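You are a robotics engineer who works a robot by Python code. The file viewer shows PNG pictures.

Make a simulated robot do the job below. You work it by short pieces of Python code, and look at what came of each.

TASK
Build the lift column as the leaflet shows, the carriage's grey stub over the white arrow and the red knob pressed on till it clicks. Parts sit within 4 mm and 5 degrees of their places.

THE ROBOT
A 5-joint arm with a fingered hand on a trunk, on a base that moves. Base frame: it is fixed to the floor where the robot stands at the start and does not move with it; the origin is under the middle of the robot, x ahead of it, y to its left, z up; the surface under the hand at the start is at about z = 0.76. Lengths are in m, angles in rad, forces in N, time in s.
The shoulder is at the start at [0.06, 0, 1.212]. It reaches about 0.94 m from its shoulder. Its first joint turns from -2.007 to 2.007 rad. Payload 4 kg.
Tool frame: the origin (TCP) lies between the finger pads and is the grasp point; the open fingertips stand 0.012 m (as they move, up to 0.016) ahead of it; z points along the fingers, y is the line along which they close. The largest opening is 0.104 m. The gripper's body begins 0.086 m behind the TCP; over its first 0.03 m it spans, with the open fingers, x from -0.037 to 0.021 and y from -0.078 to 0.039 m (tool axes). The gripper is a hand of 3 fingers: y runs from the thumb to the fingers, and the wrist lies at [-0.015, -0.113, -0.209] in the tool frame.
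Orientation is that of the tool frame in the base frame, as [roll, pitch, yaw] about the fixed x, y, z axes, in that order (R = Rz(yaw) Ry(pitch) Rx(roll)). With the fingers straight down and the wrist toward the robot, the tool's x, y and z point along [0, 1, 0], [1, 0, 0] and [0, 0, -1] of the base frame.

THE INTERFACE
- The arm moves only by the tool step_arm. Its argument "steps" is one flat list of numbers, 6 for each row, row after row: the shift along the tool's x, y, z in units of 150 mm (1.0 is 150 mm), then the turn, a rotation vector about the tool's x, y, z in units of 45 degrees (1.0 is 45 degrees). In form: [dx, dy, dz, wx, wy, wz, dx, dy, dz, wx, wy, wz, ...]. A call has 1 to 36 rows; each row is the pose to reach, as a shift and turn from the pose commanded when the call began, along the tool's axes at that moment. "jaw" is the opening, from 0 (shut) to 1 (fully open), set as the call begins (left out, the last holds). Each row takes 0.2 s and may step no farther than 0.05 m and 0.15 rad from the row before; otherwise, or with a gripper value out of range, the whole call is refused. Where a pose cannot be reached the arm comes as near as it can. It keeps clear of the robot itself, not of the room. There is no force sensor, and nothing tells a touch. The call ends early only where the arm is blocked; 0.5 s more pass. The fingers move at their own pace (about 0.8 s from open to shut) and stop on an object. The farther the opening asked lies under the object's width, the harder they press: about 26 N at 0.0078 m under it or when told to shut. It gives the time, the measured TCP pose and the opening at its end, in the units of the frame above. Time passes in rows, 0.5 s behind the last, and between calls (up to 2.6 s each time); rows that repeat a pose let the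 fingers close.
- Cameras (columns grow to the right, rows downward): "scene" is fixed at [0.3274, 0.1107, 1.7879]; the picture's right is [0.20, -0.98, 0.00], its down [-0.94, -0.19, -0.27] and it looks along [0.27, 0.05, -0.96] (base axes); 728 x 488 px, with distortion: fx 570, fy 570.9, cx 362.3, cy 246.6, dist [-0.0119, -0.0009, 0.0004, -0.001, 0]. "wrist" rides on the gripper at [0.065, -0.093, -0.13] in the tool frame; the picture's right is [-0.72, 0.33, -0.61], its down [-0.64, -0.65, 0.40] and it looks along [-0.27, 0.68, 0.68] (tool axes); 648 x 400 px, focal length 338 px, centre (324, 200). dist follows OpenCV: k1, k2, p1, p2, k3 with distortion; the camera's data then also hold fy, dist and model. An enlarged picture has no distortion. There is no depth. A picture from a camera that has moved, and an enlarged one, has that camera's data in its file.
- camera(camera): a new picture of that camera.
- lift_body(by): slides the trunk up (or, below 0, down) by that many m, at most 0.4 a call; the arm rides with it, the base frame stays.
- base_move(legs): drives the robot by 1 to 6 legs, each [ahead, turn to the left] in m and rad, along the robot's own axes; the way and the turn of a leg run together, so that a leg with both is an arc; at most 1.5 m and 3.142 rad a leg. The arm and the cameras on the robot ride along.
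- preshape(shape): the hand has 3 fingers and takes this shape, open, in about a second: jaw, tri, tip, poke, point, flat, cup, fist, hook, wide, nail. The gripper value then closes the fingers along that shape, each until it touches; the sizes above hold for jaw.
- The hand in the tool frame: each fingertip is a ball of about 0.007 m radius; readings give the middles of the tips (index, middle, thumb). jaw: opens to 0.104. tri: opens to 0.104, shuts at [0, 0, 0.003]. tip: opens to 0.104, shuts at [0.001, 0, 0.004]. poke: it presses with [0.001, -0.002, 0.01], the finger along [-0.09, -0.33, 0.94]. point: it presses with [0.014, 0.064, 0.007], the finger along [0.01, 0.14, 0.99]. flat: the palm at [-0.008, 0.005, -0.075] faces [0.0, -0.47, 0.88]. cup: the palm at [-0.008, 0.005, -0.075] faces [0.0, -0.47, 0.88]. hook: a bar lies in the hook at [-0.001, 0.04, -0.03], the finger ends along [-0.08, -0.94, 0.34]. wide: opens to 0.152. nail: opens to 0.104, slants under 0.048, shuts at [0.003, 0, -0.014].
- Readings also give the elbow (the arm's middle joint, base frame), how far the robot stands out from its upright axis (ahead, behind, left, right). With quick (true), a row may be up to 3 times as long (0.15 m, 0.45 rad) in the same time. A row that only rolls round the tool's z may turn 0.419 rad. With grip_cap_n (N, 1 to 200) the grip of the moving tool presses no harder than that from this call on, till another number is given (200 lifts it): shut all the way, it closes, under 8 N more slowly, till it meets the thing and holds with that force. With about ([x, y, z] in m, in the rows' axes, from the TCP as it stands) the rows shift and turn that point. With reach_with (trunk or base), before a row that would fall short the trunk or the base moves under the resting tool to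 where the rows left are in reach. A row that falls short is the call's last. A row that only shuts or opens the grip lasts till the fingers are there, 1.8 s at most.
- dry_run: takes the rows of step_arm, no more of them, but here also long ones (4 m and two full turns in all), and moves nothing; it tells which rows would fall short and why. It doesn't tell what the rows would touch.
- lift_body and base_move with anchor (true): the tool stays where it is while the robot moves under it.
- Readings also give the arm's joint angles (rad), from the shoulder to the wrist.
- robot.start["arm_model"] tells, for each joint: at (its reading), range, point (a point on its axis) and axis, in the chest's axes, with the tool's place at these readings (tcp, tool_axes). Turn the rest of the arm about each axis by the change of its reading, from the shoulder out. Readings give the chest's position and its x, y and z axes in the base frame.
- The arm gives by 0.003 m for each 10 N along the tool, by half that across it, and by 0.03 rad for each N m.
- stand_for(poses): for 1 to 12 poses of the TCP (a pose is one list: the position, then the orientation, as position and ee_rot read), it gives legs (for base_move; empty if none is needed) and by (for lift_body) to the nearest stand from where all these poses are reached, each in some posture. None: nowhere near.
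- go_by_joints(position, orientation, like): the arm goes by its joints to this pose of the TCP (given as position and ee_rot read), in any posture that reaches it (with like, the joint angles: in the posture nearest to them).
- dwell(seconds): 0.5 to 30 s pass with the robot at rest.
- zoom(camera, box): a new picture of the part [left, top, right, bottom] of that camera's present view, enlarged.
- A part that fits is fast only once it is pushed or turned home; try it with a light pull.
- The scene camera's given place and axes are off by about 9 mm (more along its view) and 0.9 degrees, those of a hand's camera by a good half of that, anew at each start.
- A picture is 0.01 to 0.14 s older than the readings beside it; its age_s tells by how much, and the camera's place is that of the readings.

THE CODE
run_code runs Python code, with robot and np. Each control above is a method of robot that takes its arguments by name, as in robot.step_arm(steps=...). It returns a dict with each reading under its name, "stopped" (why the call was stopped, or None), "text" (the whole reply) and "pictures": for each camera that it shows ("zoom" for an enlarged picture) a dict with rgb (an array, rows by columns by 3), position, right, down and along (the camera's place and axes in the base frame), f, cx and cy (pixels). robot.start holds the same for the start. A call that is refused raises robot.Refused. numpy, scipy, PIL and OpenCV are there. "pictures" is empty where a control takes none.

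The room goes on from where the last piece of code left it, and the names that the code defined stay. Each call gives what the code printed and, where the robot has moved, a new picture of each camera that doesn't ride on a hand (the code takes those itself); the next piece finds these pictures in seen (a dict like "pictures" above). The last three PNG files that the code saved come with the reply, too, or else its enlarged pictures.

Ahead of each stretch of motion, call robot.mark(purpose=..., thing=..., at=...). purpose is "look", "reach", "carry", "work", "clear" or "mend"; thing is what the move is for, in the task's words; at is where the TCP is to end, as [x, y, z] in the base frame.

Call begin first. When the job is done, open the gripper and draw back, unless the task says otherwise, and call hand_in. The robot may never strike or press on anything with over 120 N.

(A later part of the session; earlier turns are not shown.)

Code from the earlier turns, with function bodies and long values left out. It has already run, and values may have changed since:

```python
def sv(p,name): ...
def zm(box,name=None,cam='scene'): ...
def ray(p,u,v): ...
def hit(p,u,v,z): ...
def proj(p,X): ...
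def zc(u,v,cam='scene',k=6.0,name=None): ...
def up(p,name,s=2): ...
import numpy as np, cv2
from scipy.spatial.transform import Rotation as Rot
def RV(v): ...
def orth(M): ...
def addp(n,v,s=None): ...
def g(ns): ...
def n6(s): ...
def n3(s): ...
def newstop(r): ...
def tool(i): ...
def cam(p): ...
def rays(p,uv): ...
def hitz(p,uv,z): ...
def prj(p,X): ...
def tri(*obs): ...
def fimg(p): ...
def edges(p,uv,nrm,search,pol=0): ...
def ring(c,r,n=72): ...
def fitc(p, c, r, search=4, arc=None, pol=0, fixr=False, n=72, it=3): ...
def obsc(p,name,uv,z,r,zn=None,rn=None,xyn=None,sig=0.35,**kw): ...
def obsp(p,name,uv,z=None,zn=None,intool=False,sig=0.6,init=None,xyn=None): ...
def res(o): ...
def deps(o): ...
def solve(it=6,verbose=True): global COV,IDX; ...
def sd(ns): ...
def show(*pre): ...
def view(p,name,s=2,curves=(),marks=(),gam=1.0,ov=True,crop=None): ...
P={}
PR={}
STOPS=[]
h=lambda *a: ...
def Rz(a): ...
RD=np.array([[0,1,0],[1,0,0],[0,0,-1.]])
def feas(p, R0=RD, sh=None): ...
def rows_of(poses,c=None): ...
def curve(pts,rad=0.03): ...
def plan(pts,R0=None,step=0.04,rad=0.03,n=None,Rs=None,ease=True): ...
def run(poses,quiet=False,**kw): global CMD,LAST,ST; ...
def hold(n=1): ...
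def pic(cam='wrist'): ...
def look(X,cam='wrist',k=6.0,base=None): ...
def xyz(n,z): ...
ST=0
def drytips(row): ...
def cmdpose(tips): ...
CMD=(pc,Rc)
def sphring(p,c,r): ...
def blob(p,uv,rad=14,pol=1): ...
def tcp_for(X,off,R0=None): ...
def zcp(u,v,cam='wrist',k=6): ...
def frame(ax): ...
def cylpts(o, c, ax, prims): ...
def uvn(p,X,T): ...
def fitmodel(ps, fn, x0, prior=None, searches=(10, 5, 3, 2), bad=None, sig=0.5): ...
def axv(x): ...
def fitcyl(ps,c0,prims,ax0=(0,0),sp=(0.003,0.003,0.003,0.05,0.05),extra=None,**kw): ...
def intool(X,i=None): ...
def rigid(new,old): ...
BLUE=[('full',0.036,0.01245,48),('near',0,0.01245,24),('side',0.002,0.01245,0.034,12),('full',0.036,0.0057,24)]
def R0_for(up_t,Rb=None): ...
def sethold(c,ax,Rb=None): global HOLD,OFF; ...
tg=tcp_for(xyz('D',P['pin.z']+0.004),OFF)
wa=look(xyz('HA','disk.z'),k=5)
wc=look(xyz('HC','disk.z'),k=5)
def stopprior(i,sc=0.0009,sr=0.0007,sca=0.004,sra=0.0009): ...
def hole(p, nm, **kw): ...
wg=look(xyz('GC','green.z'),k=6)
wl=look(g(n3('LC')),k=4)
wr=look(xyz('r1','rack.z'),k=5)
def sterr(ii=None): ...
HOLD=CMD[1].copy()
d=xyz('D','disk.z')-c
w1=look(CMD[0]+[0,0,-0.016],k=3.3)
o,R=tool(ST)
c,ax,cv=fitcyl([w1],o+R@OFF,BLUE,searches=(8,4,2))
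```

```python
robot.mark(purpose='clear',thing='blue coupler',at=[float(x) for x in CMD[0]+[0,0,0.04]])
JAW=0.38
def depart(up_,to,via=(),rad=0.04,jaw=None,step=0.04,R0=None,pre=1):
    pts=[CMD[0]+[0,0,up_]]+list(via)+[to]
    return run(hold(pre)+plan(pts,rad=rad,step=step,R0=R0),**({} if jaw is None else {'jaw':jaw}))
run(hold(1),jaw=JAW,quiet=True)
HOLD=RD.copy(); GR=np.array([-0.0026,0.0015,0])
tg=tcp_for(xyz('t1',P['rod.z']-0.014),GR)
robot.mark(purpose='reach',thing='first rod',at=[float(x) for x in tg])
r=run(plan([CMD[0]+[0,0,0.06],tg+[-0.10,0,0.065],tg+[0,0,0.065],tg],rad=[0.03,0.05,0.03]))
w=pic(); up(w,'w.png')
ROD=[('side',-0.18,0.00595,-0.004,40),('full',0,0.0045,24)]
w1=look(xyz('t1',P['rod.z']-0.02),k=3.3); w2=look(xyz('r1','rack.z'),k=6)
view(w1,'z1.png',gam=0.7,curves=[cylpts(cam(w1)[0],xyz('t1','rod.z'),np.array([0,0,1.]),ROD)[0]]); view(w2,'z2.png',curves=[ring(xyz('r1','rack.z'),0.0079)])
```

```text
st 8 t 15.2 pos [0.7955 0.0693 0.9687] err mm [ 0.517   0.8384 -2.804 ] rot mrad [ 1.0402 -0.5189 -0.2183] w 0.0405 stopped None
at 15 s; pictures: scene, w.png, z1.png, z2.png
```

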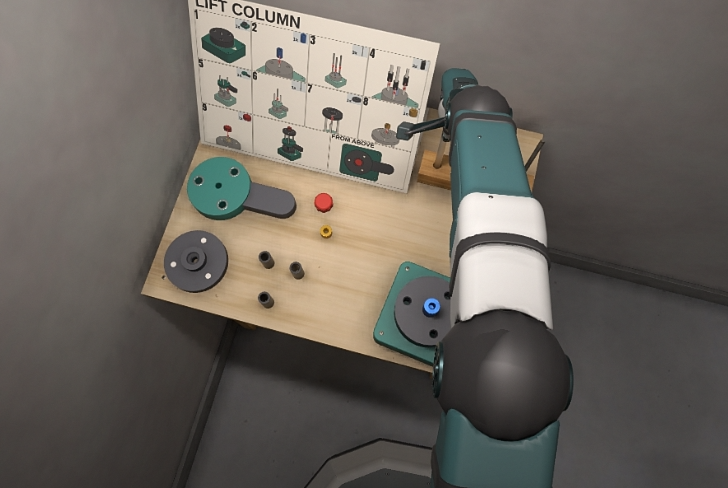

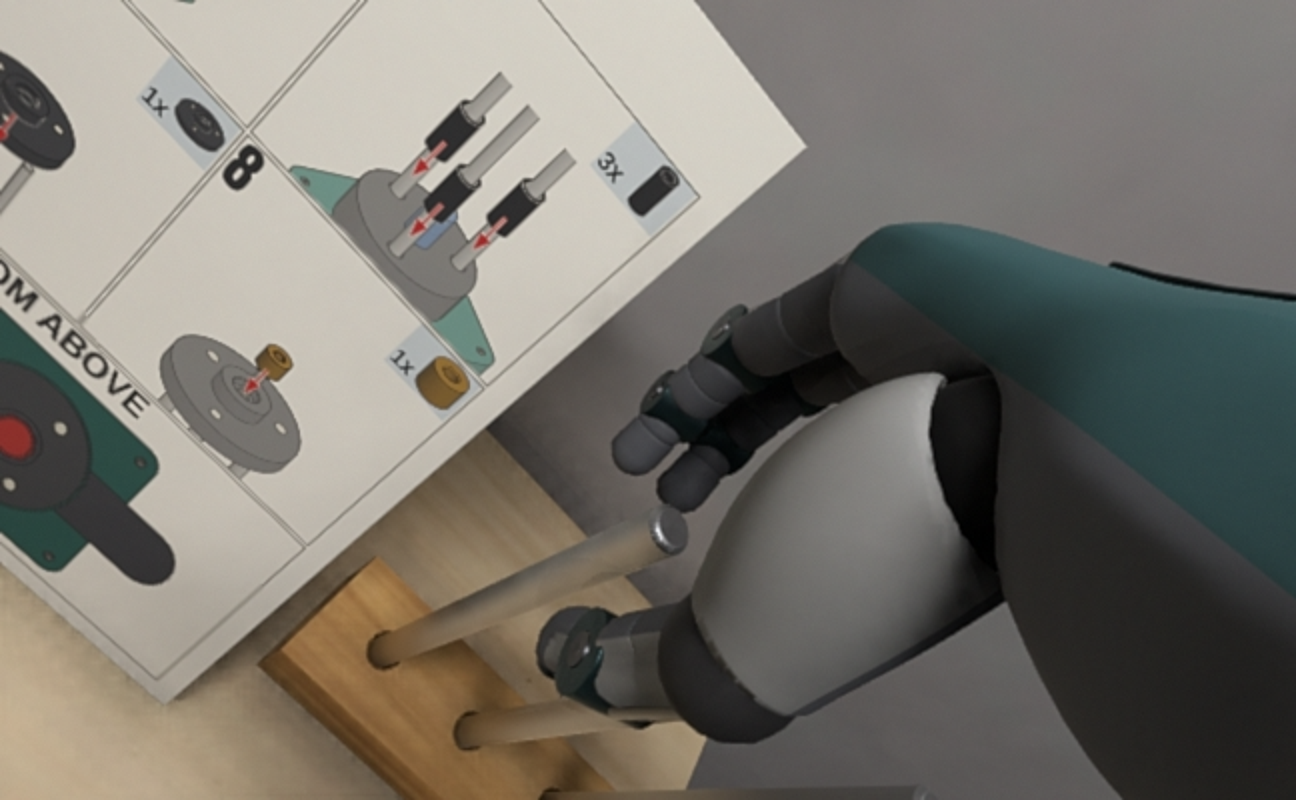

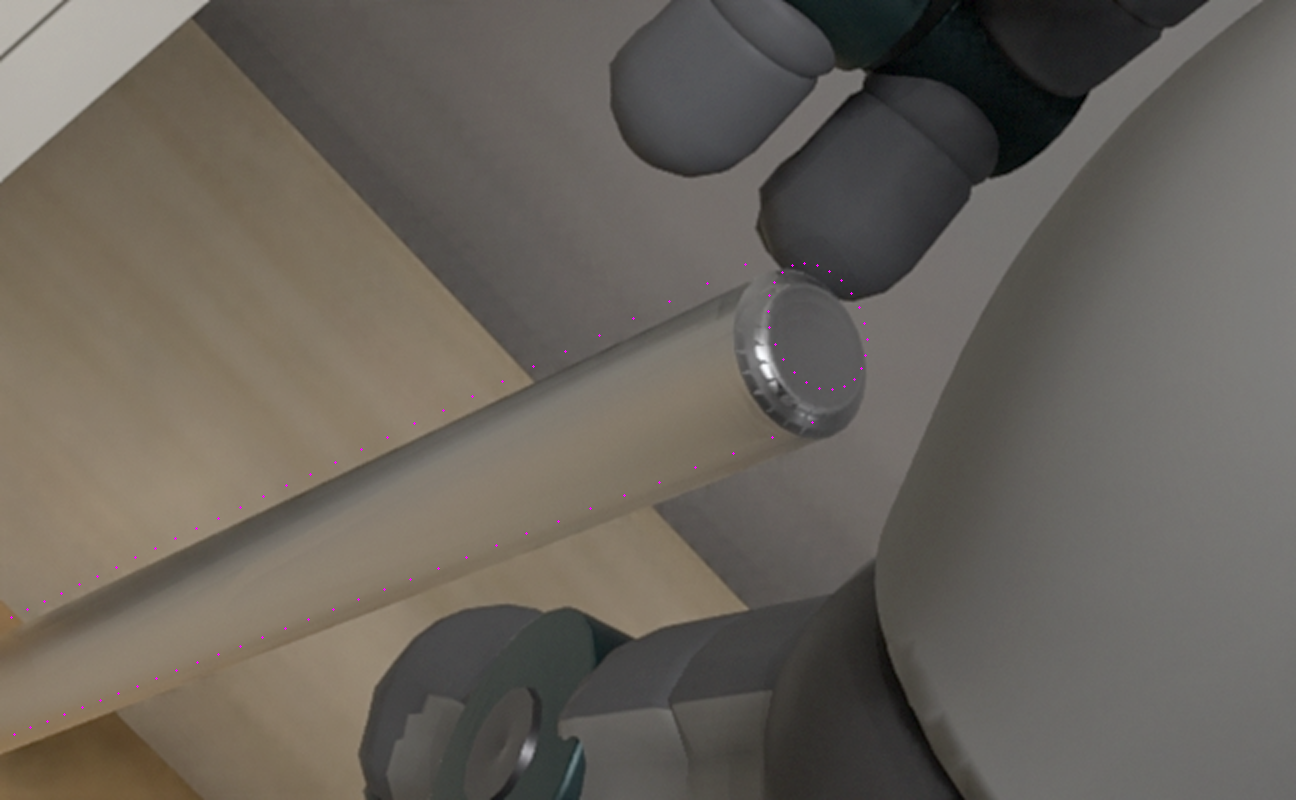

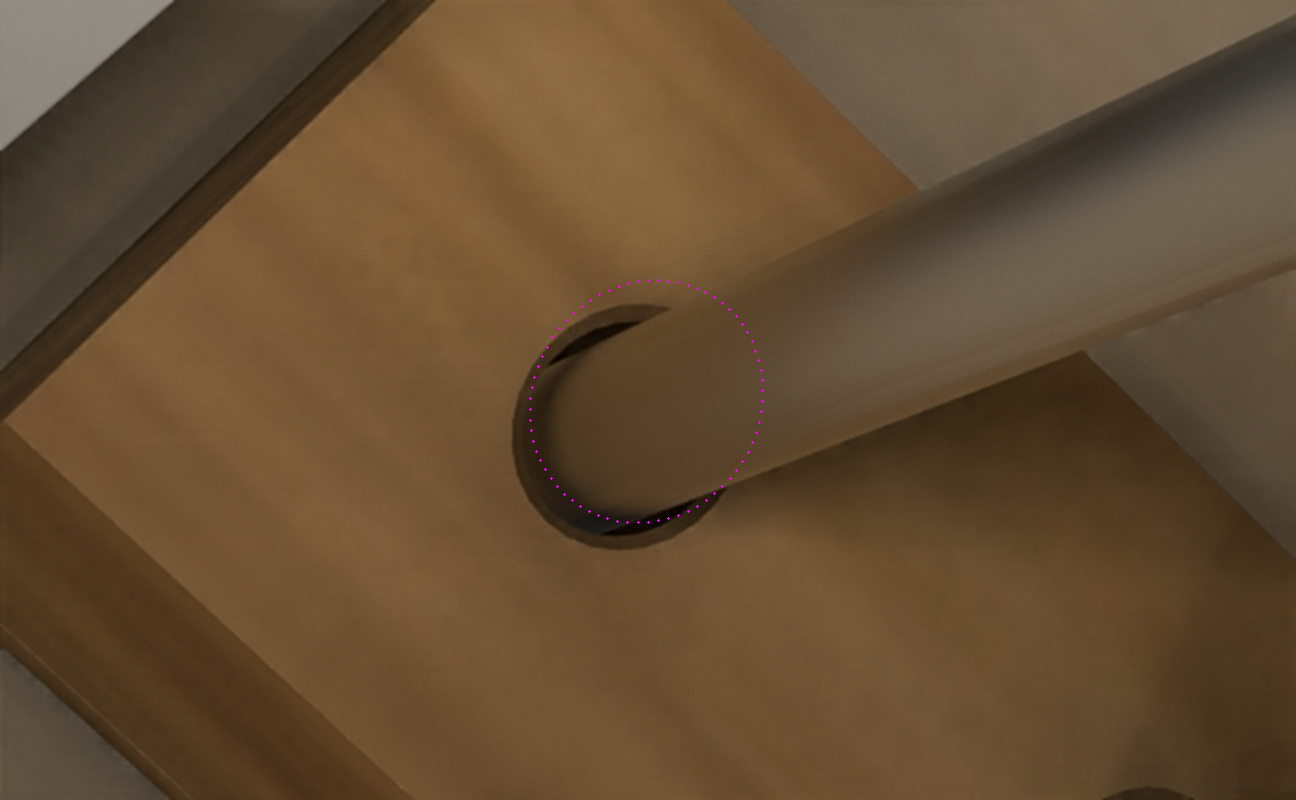

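```python
print(LAST['text'])
obsc(w2,'r1',h(628,427),P['rack.z'],0.0079,zn='rack.z',rn='rack.r',search=3,arc=(40,280),sig=0.7,fixr=True)
obsp(w1,'t1',h(812,346),zn='rod.z',sig=2.0); obsp(w2,'rkc',h(1,421),zn='rack.z',sig=1.5)
wl=look(g(n3('LC')),k=4); obsp(wl,'LC',blob(wl,prj(wl,g(n3('LC')))+[-3,4],18),sig=0.3)
sb=look(xyz('D','disk.z'),'scene'); 
obsc(sb,'HA',None,P['disk.z'],0.0077,zn='disk.z',rn='ho.r',search=2); obsc(sb,'HC',None,P['disk.z'],0.0077,zn='disk.z',rn='ho.r',search=2)
obsc(sb,'cpl',prj(sb,xyz('D',P['disk.z']+0.036)),P['disk.z']+0.036,0.0125,rn='blue.r',search=3)
solve(); show('T','D','H','disk.z','cpl','t1','rod','r1'); sterr()
print(intool(xyz('t1','rod.z'))*1e3,intool(xyz('r1','rack.z'))*1e3)
view(sb,'z1.png'); view(wl,'z2.png',marks=[g(n3('LC'))])
```

```text
clock: 15.2
position: [0.7955, 0.0693, 0.9687]
ee_rot: [3.141, -0.001, 1.643]
width: 0.0405
shape: jaw
fingertips: [[0.0063, 0.027, 0.0041], [-0.0107, 0.0274, 0.0035], [0.0002, -0.0273, 0.0025]]
joint angles: [-0.073, 1.044, 0.0, 1.136, 0.0, 0.316, 0.0]
elbow: [0.3714, 0.0228, 1.3482]
joints allow a turn about the tool's z of: [0.0, 0.0]
trunk travel left (down, up): [-0.725, 0.265]
robot x, y, heading: [-0.0014, -0.0007, -0.001]
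stands out: [0.86, 0.286, 0.326, 0.326]
chest position: [0.0001, 0.0007, 1.212]
chest axes: [[1.0, 0.0, -0.0001], [0.0, 1.0, -0.0001], [0.0001, 0.0001, 1.0]]
r1       wrist [0.7942 0.0659 0.8033] r 7.90 rms 0.26 n 48 1.00
HA       scene [0.5211 0.0828 0.8495] r 7.65 rms 0.07 n 72 1.00
HC       scene [0.4744 0.0317 0.8495] r 7.65 rms 0.07 n 72 1.00
cpl      scene [0.5123 0.0435 0.8855] r 12.41 rms 0.10 n 72 1.00
chi [('cB', 'w0', 4.2), ('cC', 's0', 4.3), ('s1', 's0', 3.1), ('s3', 'w0', 3.7), ('bush', 's0', 3.4), ('scr', 's0', 3.7), ('scr', 'w0', 3.3), ('s3', 's1', 3.1), ('blue', 'w2', 4.6), ('GC', 's4', 3.1)]
scene [-0.4827  2.1591  1.4053 15.0688 -7.0196 25.1768] +- [0.9426 1.135  1.4362 0.8755 0.8395 1.6031]
wrist [ 3.7939 -0.5944  5.2566  3.7362  2.579  -6.7714] +- [0.3862 0.426  1.595  1.2386 0.9912 1.2375]
D.th 1.9(1.1); D.x 512.0(1.0); D.y 44.1(0.5); HA.x 520.7(1.0); HA.y 83.1(0.5); HB.x 541.6(1.0); HB.y 17.1(0.5); HC.x 474.0(1.0); HC.y 32.0(0.5); T 761.7(1.3); cpl.x 512.0(1.2); cpl.y 43.7(0.6); cpl.z 885.0(3.3); disk.z 849.7(1.3); r1.x 795.3(1.1); r1.y 66.1(0.7); rod.z 985.8(1.3); t1.x 796.0(1.1); t1.y 65.9(0.7)
0 vs cmd [-1.0778  0.4219  0.0541] vs read [-0.0533  0.688  -0.3043] rot vs cmd [-0.4773  0.6985 -0.1533] vs read [ 0.6556  1.0657 -1.5654]
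1 vs cmd [ 0.3104 -0.1122  1.5044] vs read [-0.2814 -0.0077  1.2044] rot vs cmd [-0.4908  0.4619  0.6471] vs read [-0.6418  1.035   0.6105]
2 vs cmd [ 0.9226 -0.3132  0.5594] vs read [-1.1481 -0.4289  0.1594] rot vs cmd [-0.1338 -1.6894 -1.5027] vs read [-0.2859 -1.1161  0.0744]
3 vs cmd [1.2279 0.0721 0.2492] vs read [-0.7428 -0.0436 -0.1508] rot vs cmd [ 0.1439 -0.5454 -1.5012] vs read [-0.0073  0.0276  0.076 ]
4 vs cmd [-0.5317 -0.6809 -0.3792] vs read [-0.2506 -0.0437 -0.4817] rot vs cmd [ 0.811  -3.6247 -0.1029] vs read [-0.5037 -0.1347  0.5297]
5 vs cmd [ 0.8533  0.2277 -1.6586] vs read [-0.4204  0.1273 -0.7491] rot vs cmd [-0.1703  5.6575  0.4453] vs read [ 0.4486 -0.2052  0.2114]
6 vs cmd [ 0.2128  0.8772 -0.2772] vs read [-0.1287 -0.5306  0.1677] rot vs cmd [ 3.881  -3.6478 -1.4282] vs read [-0.1965  0.1847  0.0723]
7 vs cmd [-0.0987  0.0049 -0.5887] vs read [ 0.0597 -0.0029  0.3561] rot vs cmd [ 1.7834 -0.9306  0.4767] vs read [-0.0903  0.0471 -0.0241]
8 vs cmd [ 1.5067  0.4823 -1.6731] vs read [ 0.9897 -0.356   1.1309] rot vs cmd [ 0.8057 -0.9195  0.0674] vs read [-0.2347 -0.4007  0.2854]
[ -2.9715  -0.7341 -15.966 ] [ -2.8939  -1.516  166.0018]
at 15 s; pictures: z1.png, z2.png
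```

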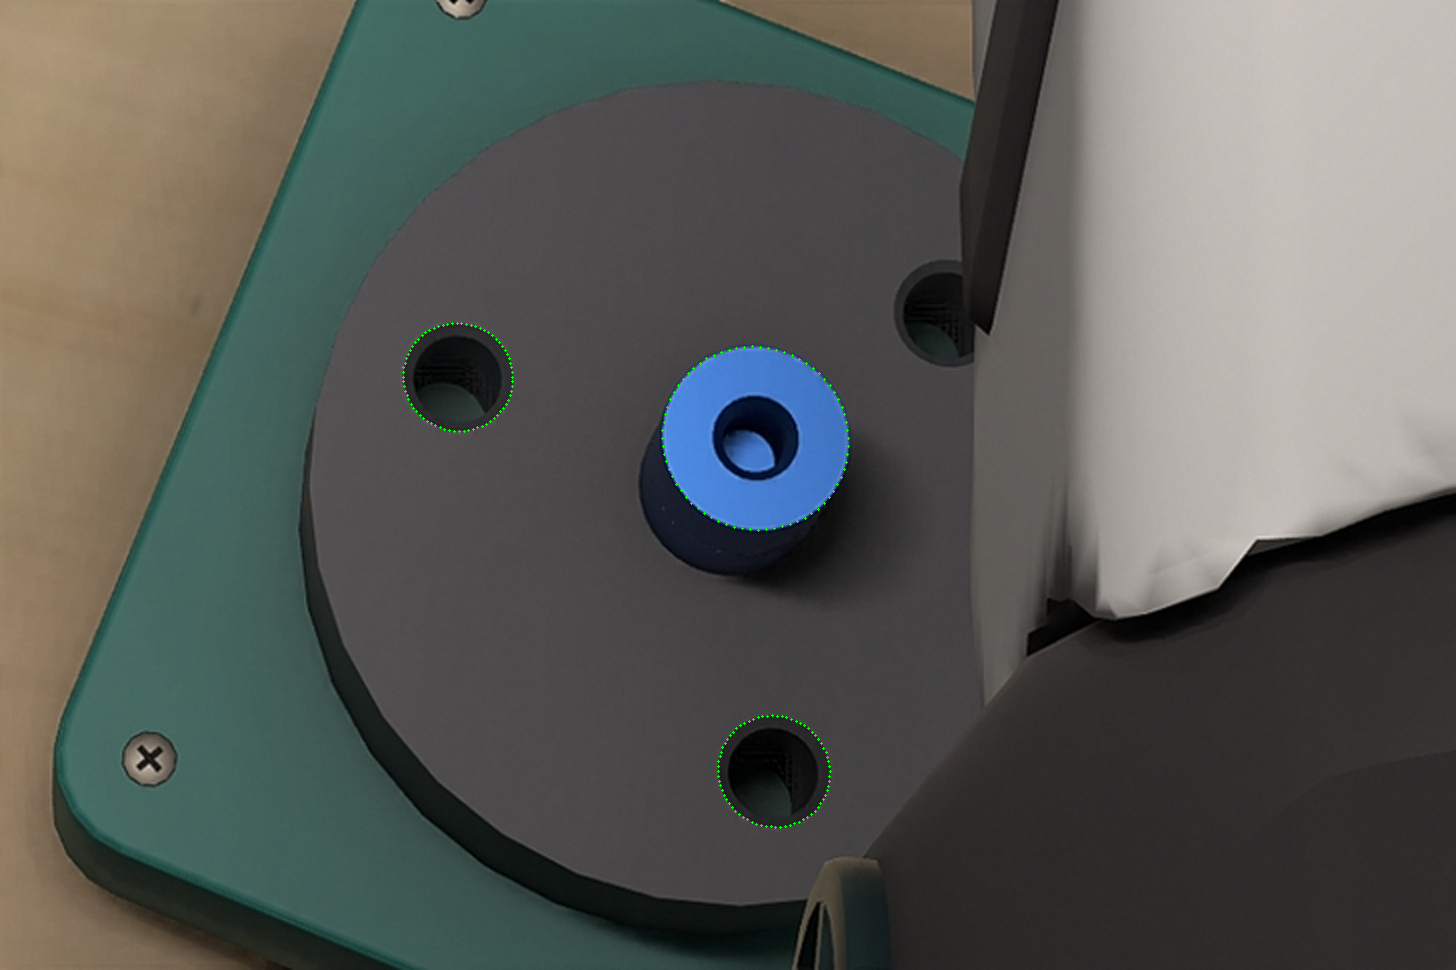

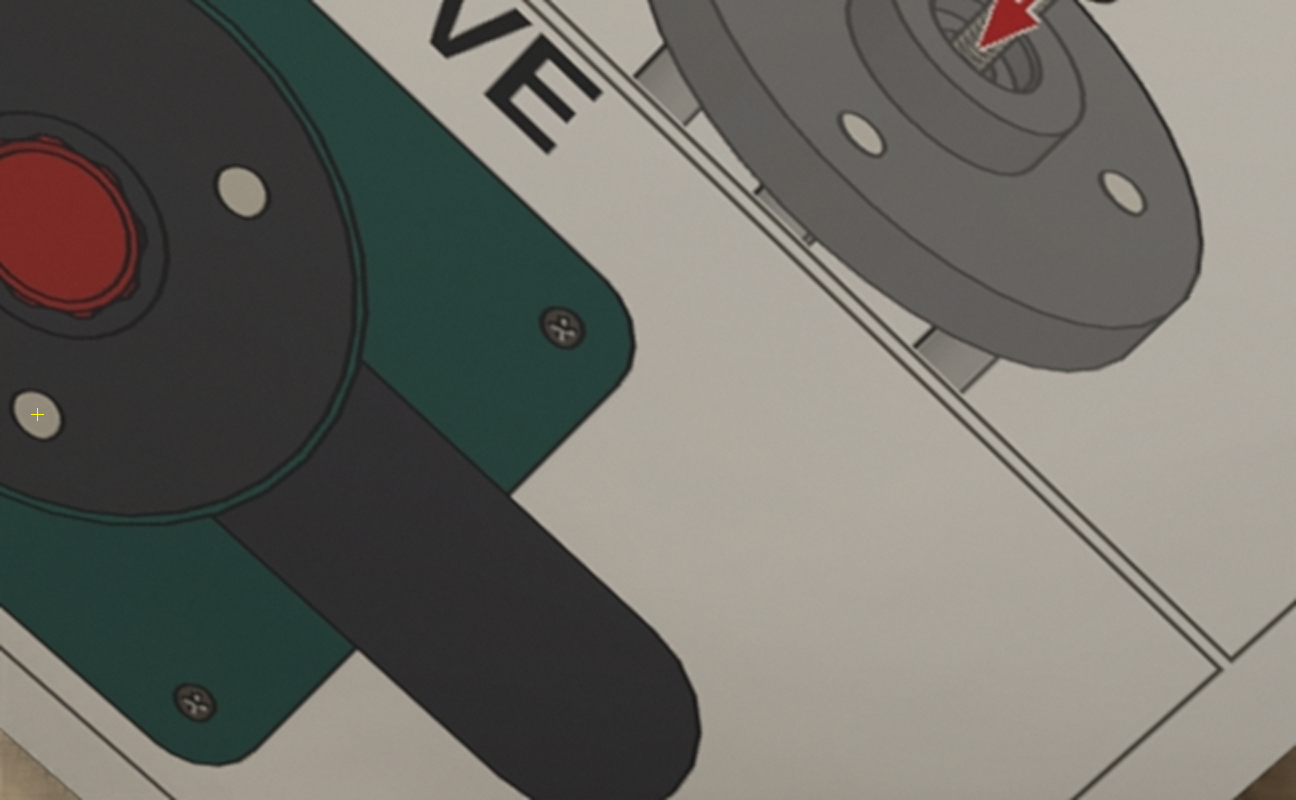

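```python
HOLD=CMD[1].copy()
r=run(plan([CMD[0]+CMD[1]@[-0.0003,-0.002,0]],n=1)+[],jaw=0.0); print(r['fingertips'])
w1=look(xyz('t1',P['rod.z']-0.02),k=3.3); w2=look(xyz('r1',0.84),k=4)
ROD=[('side',-0.18,0.00595,-0.004,60),('far',-0.0015,0.00595,12)]
c,ax,cv=fitcyl([w1,w2],xyz('t1','rod.z'),ROD,sp=(0.003,0.003,0.0005,0.03,0.03),searches=(14,8,4,2)); print(c,ax,intool(c)*1e3)
view(w1,'z1.png',gam=0.7,curves=[cv[0]]); view(w2,'z2.png',curves=[cv[1]])
```

```text
st 9 t 15.9 pos [0.7926 0.0663 0.9697] err mm [-0.41   -1.7177 -1.804 ] rot mrad [ 1.1842 -2.5139  0.1883] w 0.0317 stopped None
[[0.0058, 0.0209, 0.0042], [-0.011, 0.0222, 0.0021], [-0.0002, -0.0228, 0.0031]]
fit: n 200 inl 187 rms px 0.24 sd [0.2179 0.1288 0.2313 2.3558 1.4135]
[0.7958 0.067  0.9863] [ 0.0035 -0.0025  1.    ] [ -0.1204   3.0852 -15.9172]
at 16 s; pictures: scene, z1.png, z2.png
```

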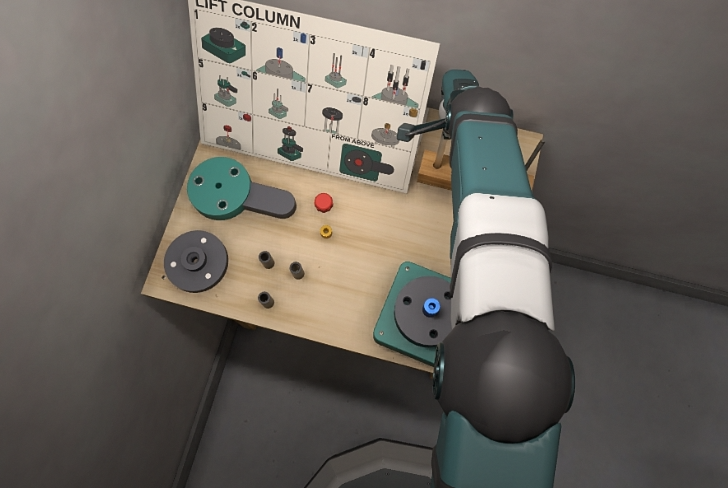

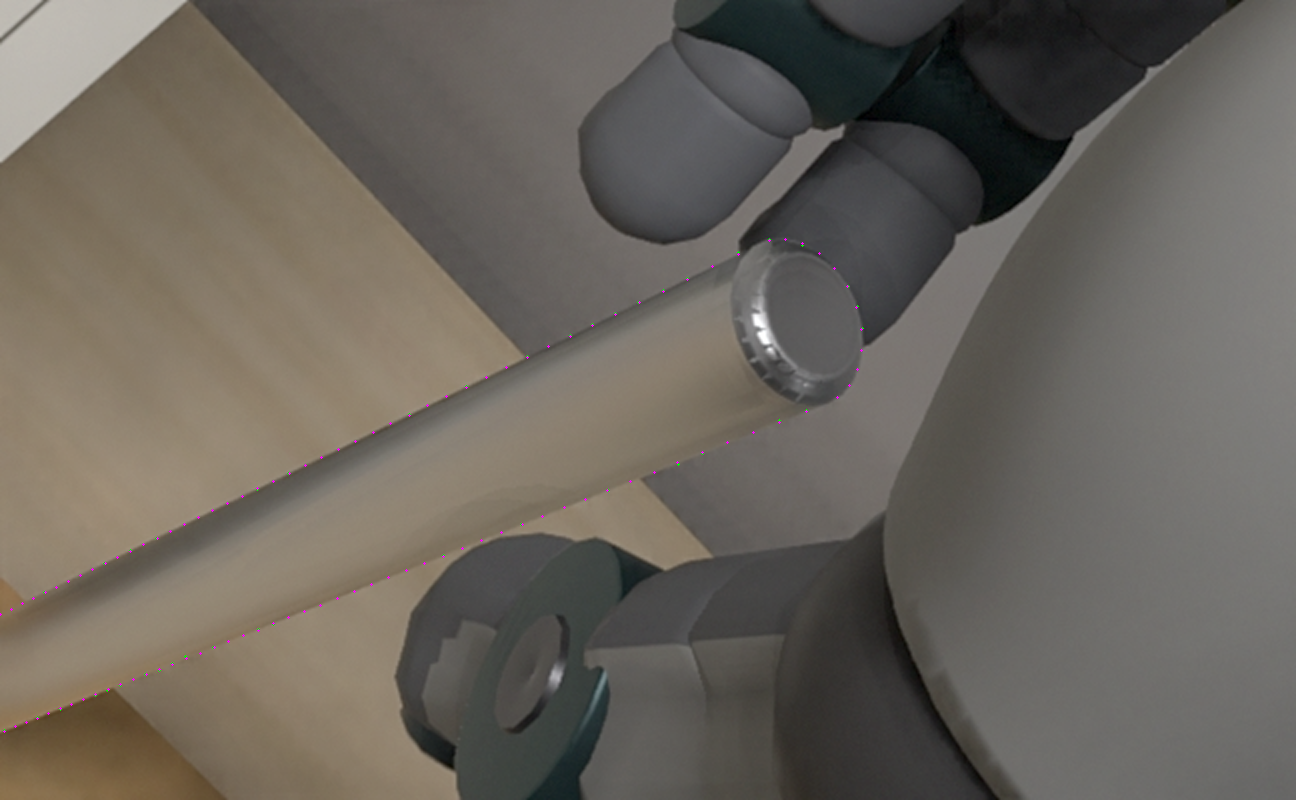

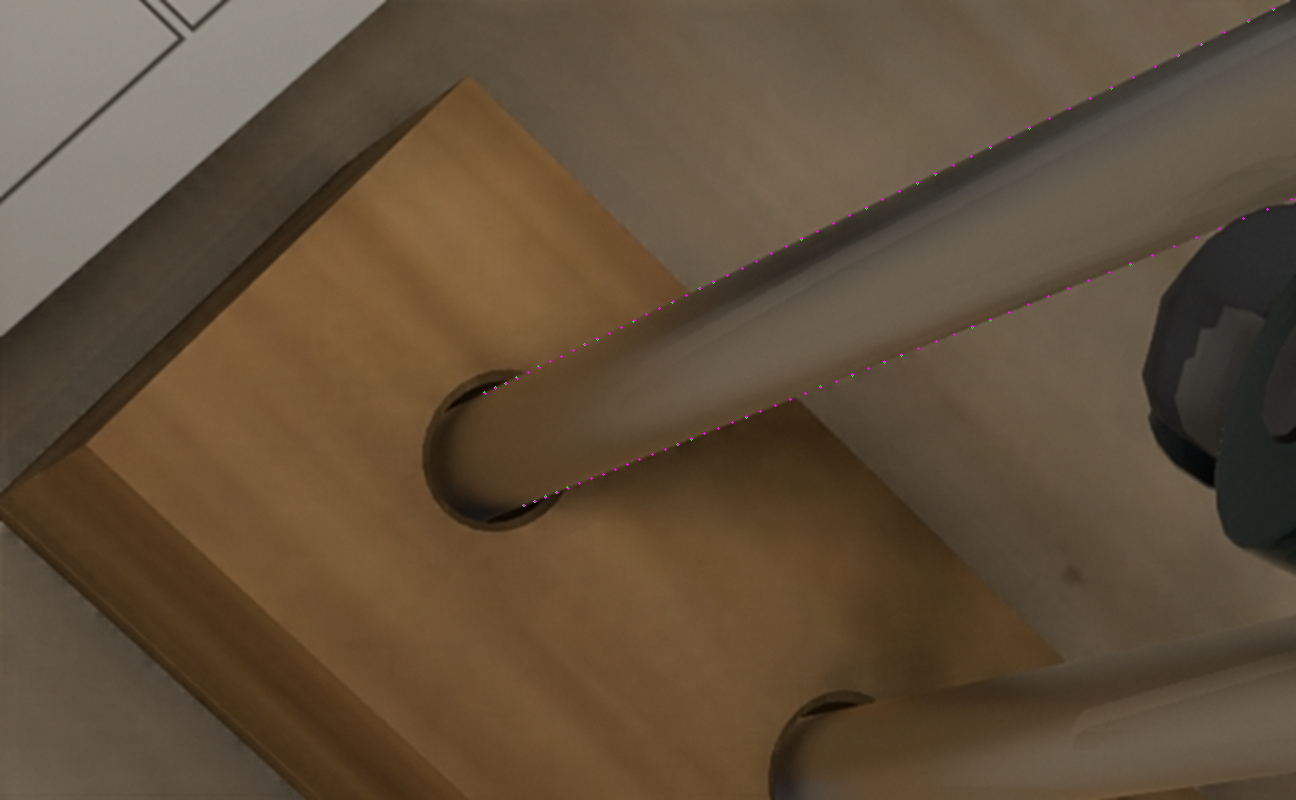

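```python
print(LAST['joint angles'],LAST['ee_rot'])
r=run(hold(1),jaw=0.0); print(r['fingertips'],r['joint angles'])
w1=look(xyz('t1',P['rod.z']-0.02),k=3.3); w2=look(xyz('r1',0.84),k=4)
c,ax,cv=fitcyl([w1,w2],xyz('t1','rod.z'),ROD,sp=(0.003,0.003,0.0005,0.03,0.03),searches=(14,8,4,2)); print(c,ax,intool(c)*1e3)
view(w1,'z1.png',gam=0.7,curves=[cv[0]]); view(w2,'z2.png',curves=[cv[1],ring(xyz('r1','rack.z'),0.0079)])
```

```text
[-0.072, 1.035, 0.0, 1.15, 0.0, 0.311, -0.002] [3.139, -0.001, 1.643]
st 10 t 18.2 pos [0.7926 0.0663 0.9701] err mm [-0.41   -1.7177 -1.404 ] rot mrad [ 1.1842 -2.5139  0.1883] w 0.0001 stopped None
[[0.0058, -0.0033, 0.0024], [-0.012, 0.005, 0.0035], [0.0007, -0.0116, 0.0022]] [-0.072, 1.035, 0.0, 1.15, 0.0, 0.309, -0.002]
fit: n 78 inl 44 rms px 0.52 sd [0.3619 0.2334 0.3931 4.2414 2.5918]
[0.7939 0.0648 0.9858] [ 0.063  -0.0394  0.9972] [ -2.1918   1.0061 -15.1411]
at 18 s; pictures: scene, z1.png, z2.png
```

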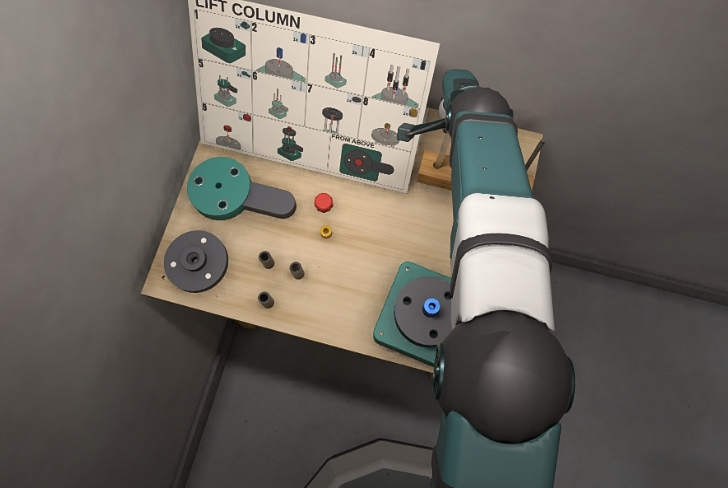

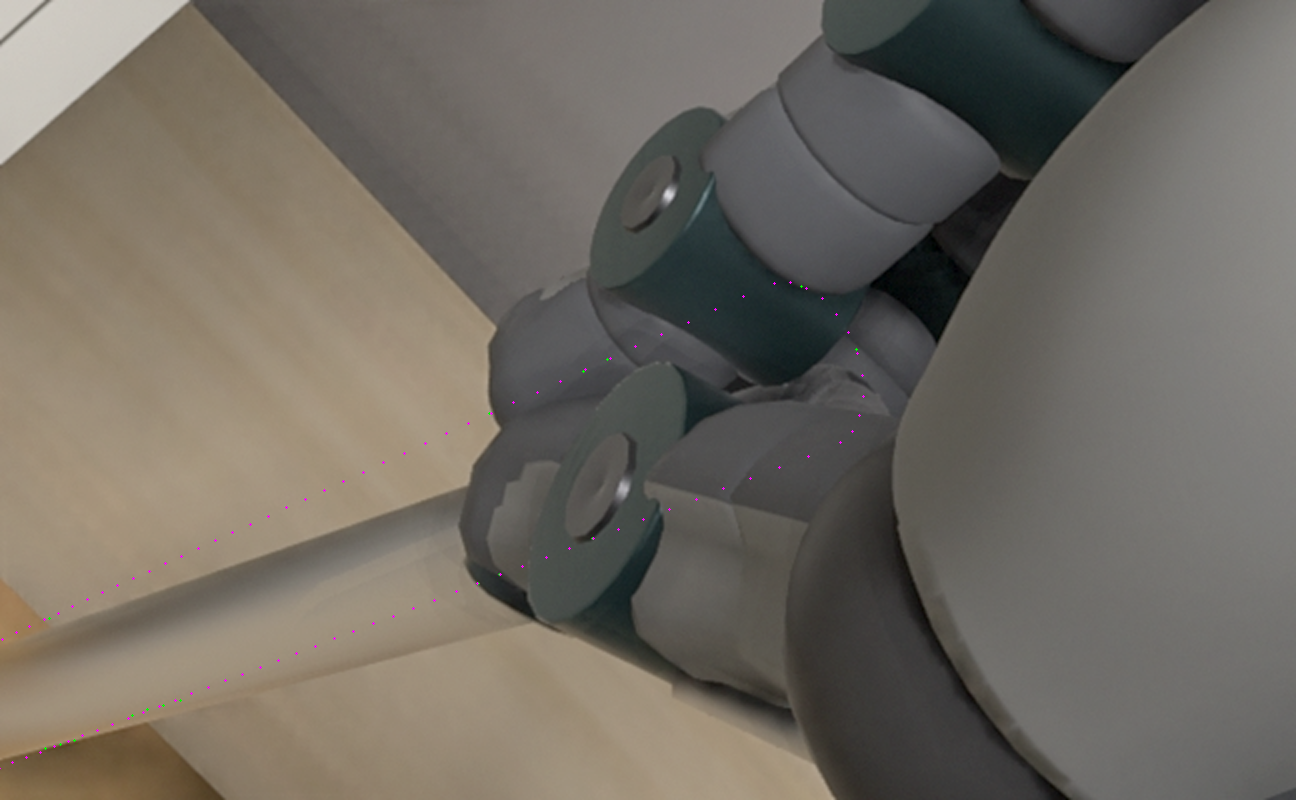

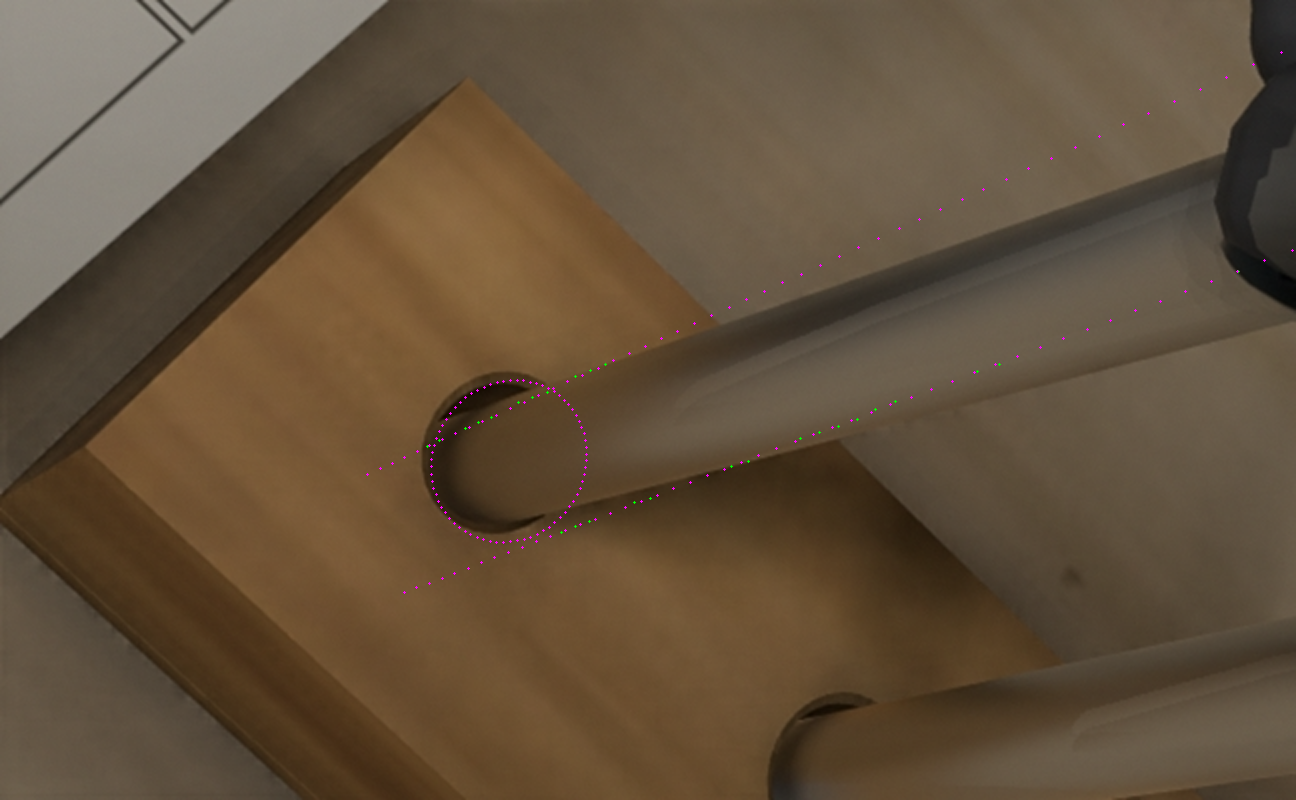

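```python
robot.mark(purpose='mend',thing='first rod',at=[float(x) for x in CMD[0]+[0,0,0.035]])
run(hold(1),jaw=0.4,quiet=True)
run(plan([CMD[0]+[0,0,0.035]],step=0.02))
def other(r):
    global LAST,ST
    LAST=r; ST=newstop(r); STOPS[ST]['cmd']=CMD; stopprior(ST); print(r['text']); return r
r=other(robot.preshape(shape='tip'))
pc_,Rc_=cmdpose(r['fingertips']); print((pc_-CMD[0])*1e3,Rot.from_matrix(Rc_@CMD[1].T).as_rotvec()*1e3)
w=pic(); up(w,'w.png')
w1=look(xyz('t1',P['rod.z']-0.02),k=4); w2=look(xyz('r1',0.84),k=4)
c,ax,cv=fitcyl([w1,w2],xyz('t1','rod.z'),ROD,sp=(0.003,0.003,0.0005,0.03,0.03),searches=(14,8,4,2)); print(c,ax,intool(c)*1e3)
view(w1,'z1.png',gam=0.7,curves=[cv[0]]); view(w2,'z2.png',curves=[cv[1],ring(xyz('r1','rack.z'),0.0079)])
```

```text
st 12 t 20.7 pos [0.7926 0.0677 1.0061] err mm [-0.41   -0.3177 -0.404 ] rot mrad [ 1.1842 -2.5139  0.1883] w 0.0398 stopped None
clock: 21.6
position: [0.7926, 0.0677, 1.0061]
ee_rot: [3.139, -0.001, 1.643]
width: 0.0895
shape: tip
fingertips: [[0.0, 0.0586, 0.0017], [-0.009, -0.005, -0.0423], [-0.0008, -0.0582, 0.002]]
joint angles: [-0.072, 0.974, 0.0, 1.159, 0.0, 0.361, 0.0]
elbow: [0.3603, 0.0239, 1.3697]
trunk travel left (down, up): [-0.725, 0.265]
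robot x, y, heading: [-0.0014, -0.0007, -0.001]
stands out: [0.858, 0.286, 0.326, 0.326]
chest position: [0.0001, 0.0006, 1.212]
chest axes: [[1.0, 0.0, -0.0001], [0.0, 1.0, -0.0001], [0.0001, 0.0001, 1.0]]
[0.3975 0.4076 1.4077] [ 0.071  -0.2292  0.2725]
fit: n 214 inl 206 rms px 0.20 sd [0.1724 0.1021 0.2398 2.0898 1.2407]
[0.7948 0.067  0.9857] [0.0012 0.0007 1.    ] [-0.9459  1.927  20.5498]
at 23 s; pictures: scene, w.png, z1.png, z2.png
```

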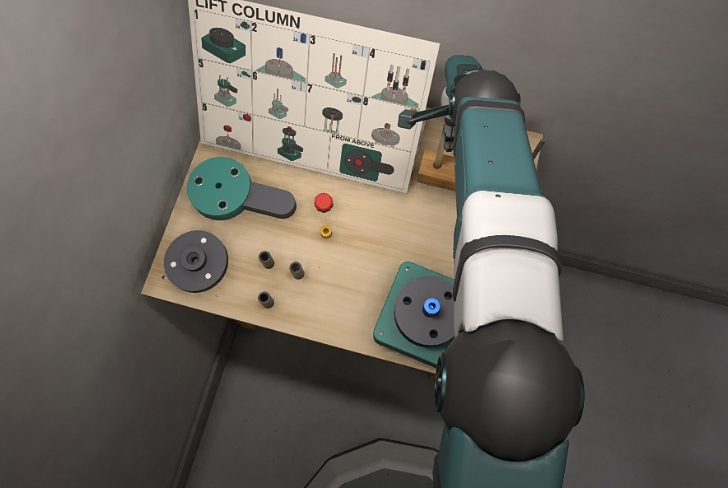

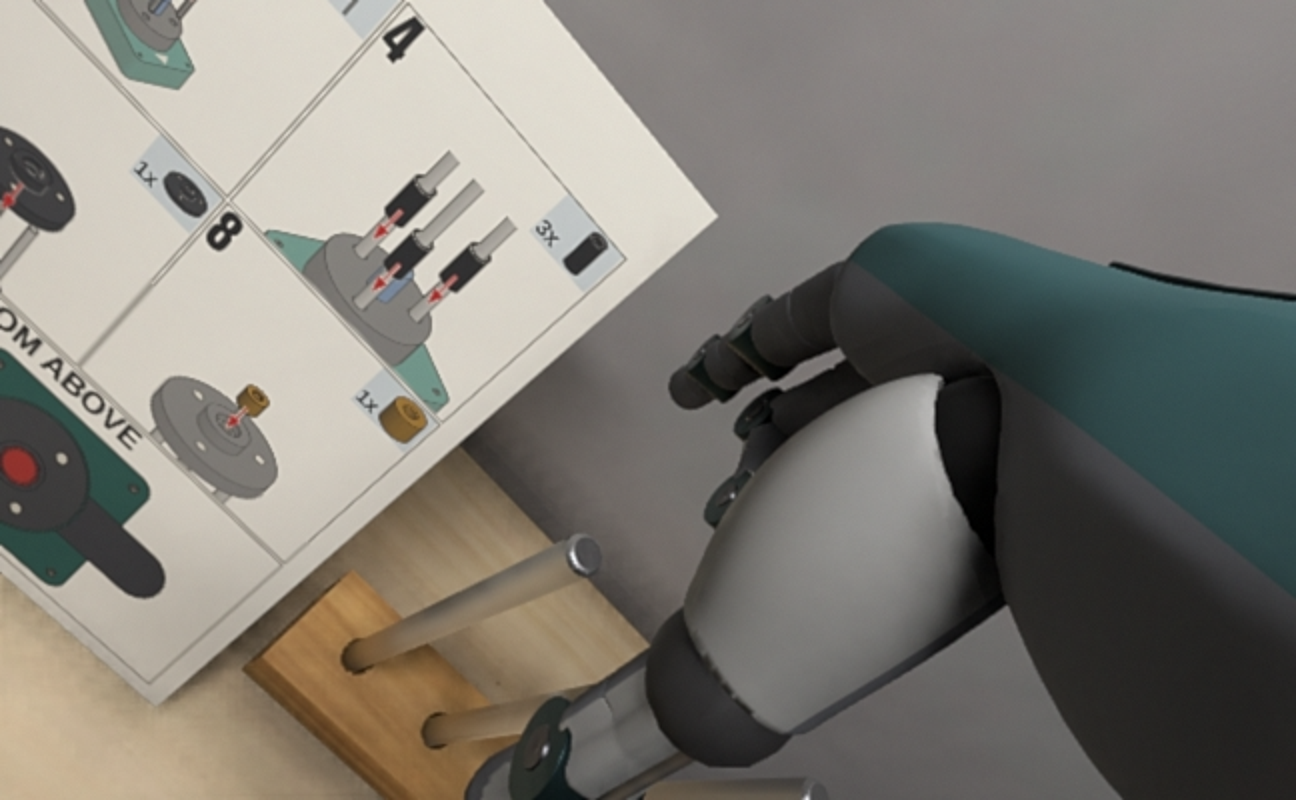

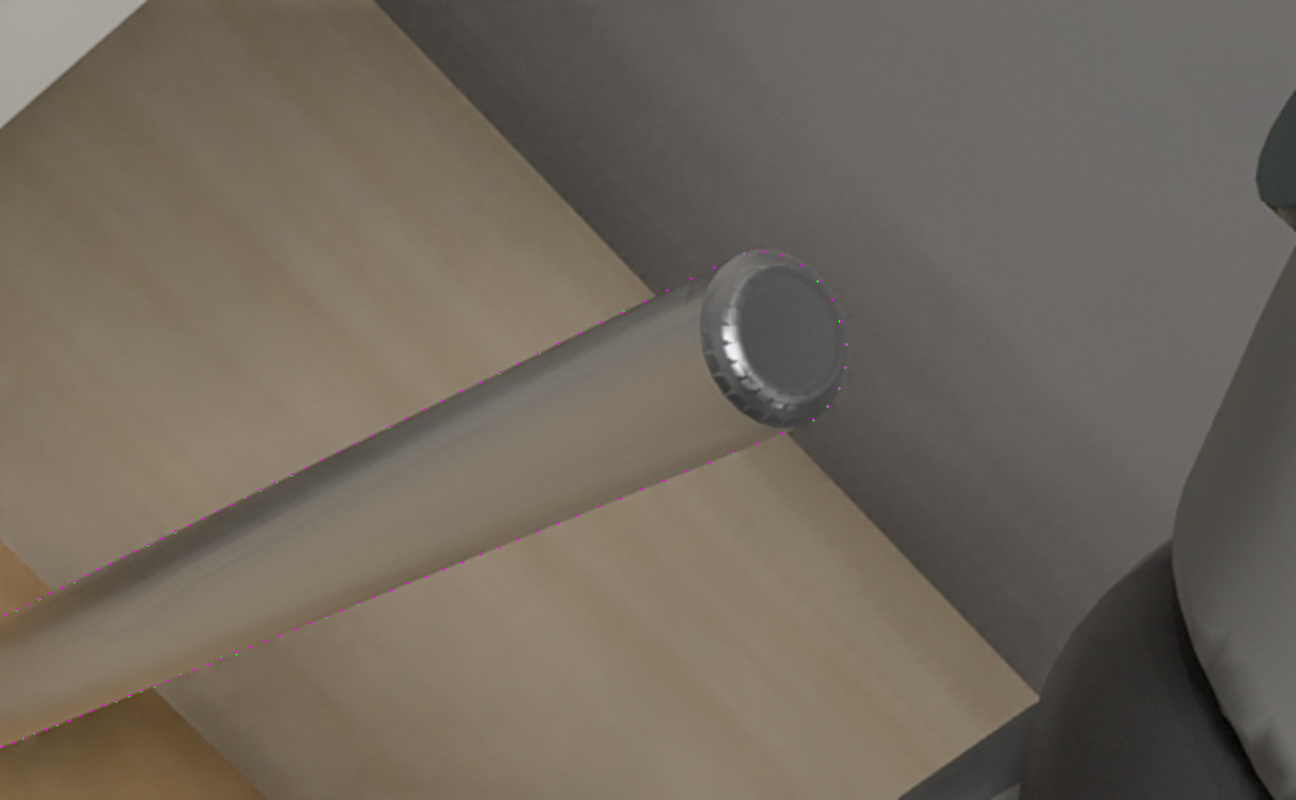

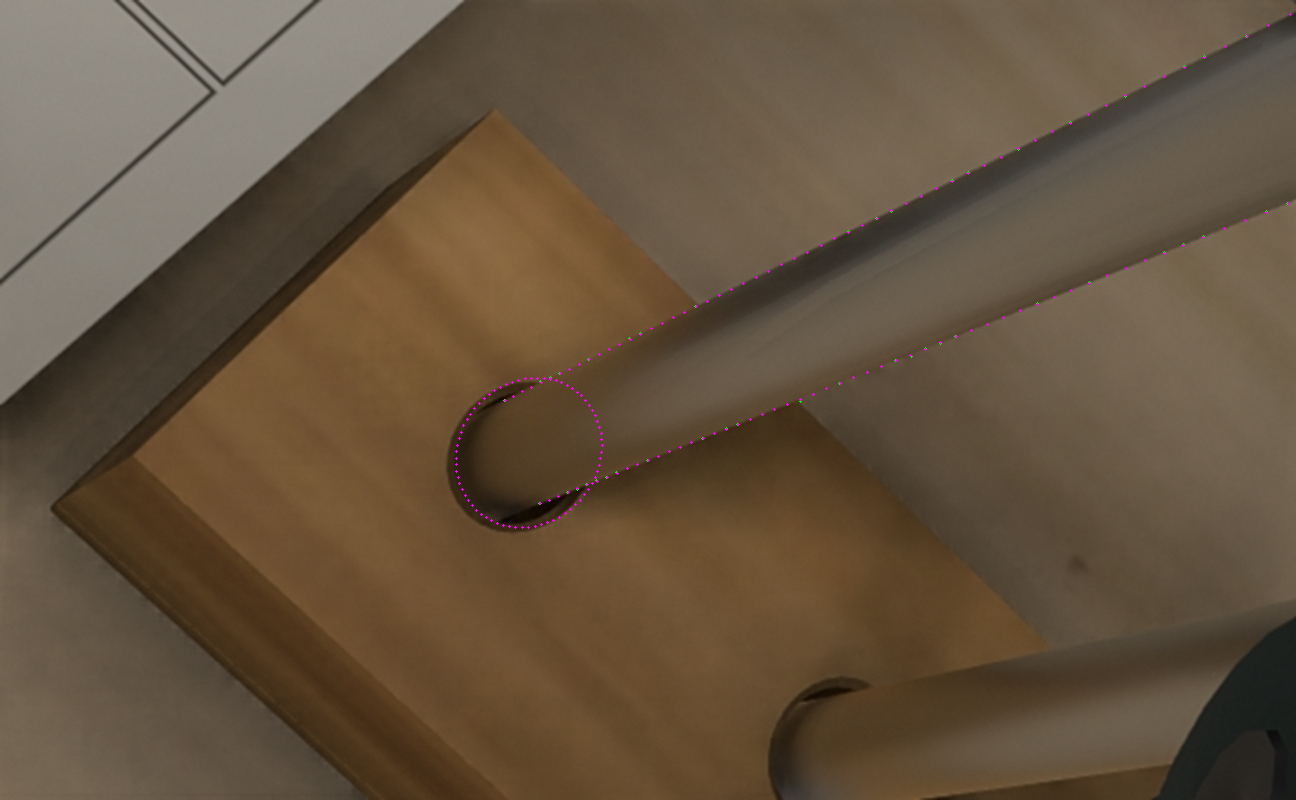

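```python
def shift_to(X,off):
    # new commanded TCP such that the tool point off comes to X, from the last measured pose
    o,R=tool(ST); return CMD[0]+(np.asarray(X)-(o+R@np.asarray(off)))
robot.mark(purpose='reach',thing='first rod',at=[float(x) for x in c-[0,0,0.014]])
HOLD=RD.copy()
r=run(plan([shift_to(c,[0.0003,0,-0.014])],step=0.012,n=4),jaw=0.25); print(r['fingertips'])
w1=look(xyz('t1',P['rod.z']-0.02),k=4); w2=look(xyz('r1',0.84),k=4)
c,ax,cv=fitcyl([w1,w2],c,ROD,sp=(0.003,0.003,0.001,0.01,0.01),searches=(14,8,4,2)); print(c,ax,intool(c)*1e3)
view(w1,'z1.png',gam=0.7,curves=[cv[0]])
```

```text
st 14 t 24.1 pos [0.7949 0.0697 0.9716] err mm [-0.2044  2.747  -0.3579] rot mrad [ 1.0397 -0.5199  1.8324] w 0.0313 stopped None
[[0.001, 0.0216, 0.0051], [-0.0091, -0.0034, -0.0466], [0.0007, -0.024, 0.0027]]
fit: n 184 inl 182 rms px 0.22 sd [0.1868 0.1125 0.2054 2.1326 1.2954]
[0.7954 0.0651 0.9872] [-0.0004 -0.0003  1.    ] [ -3.5562   0.2131 -15.5169]
at 24 s; pictures: scene, z1.png
```

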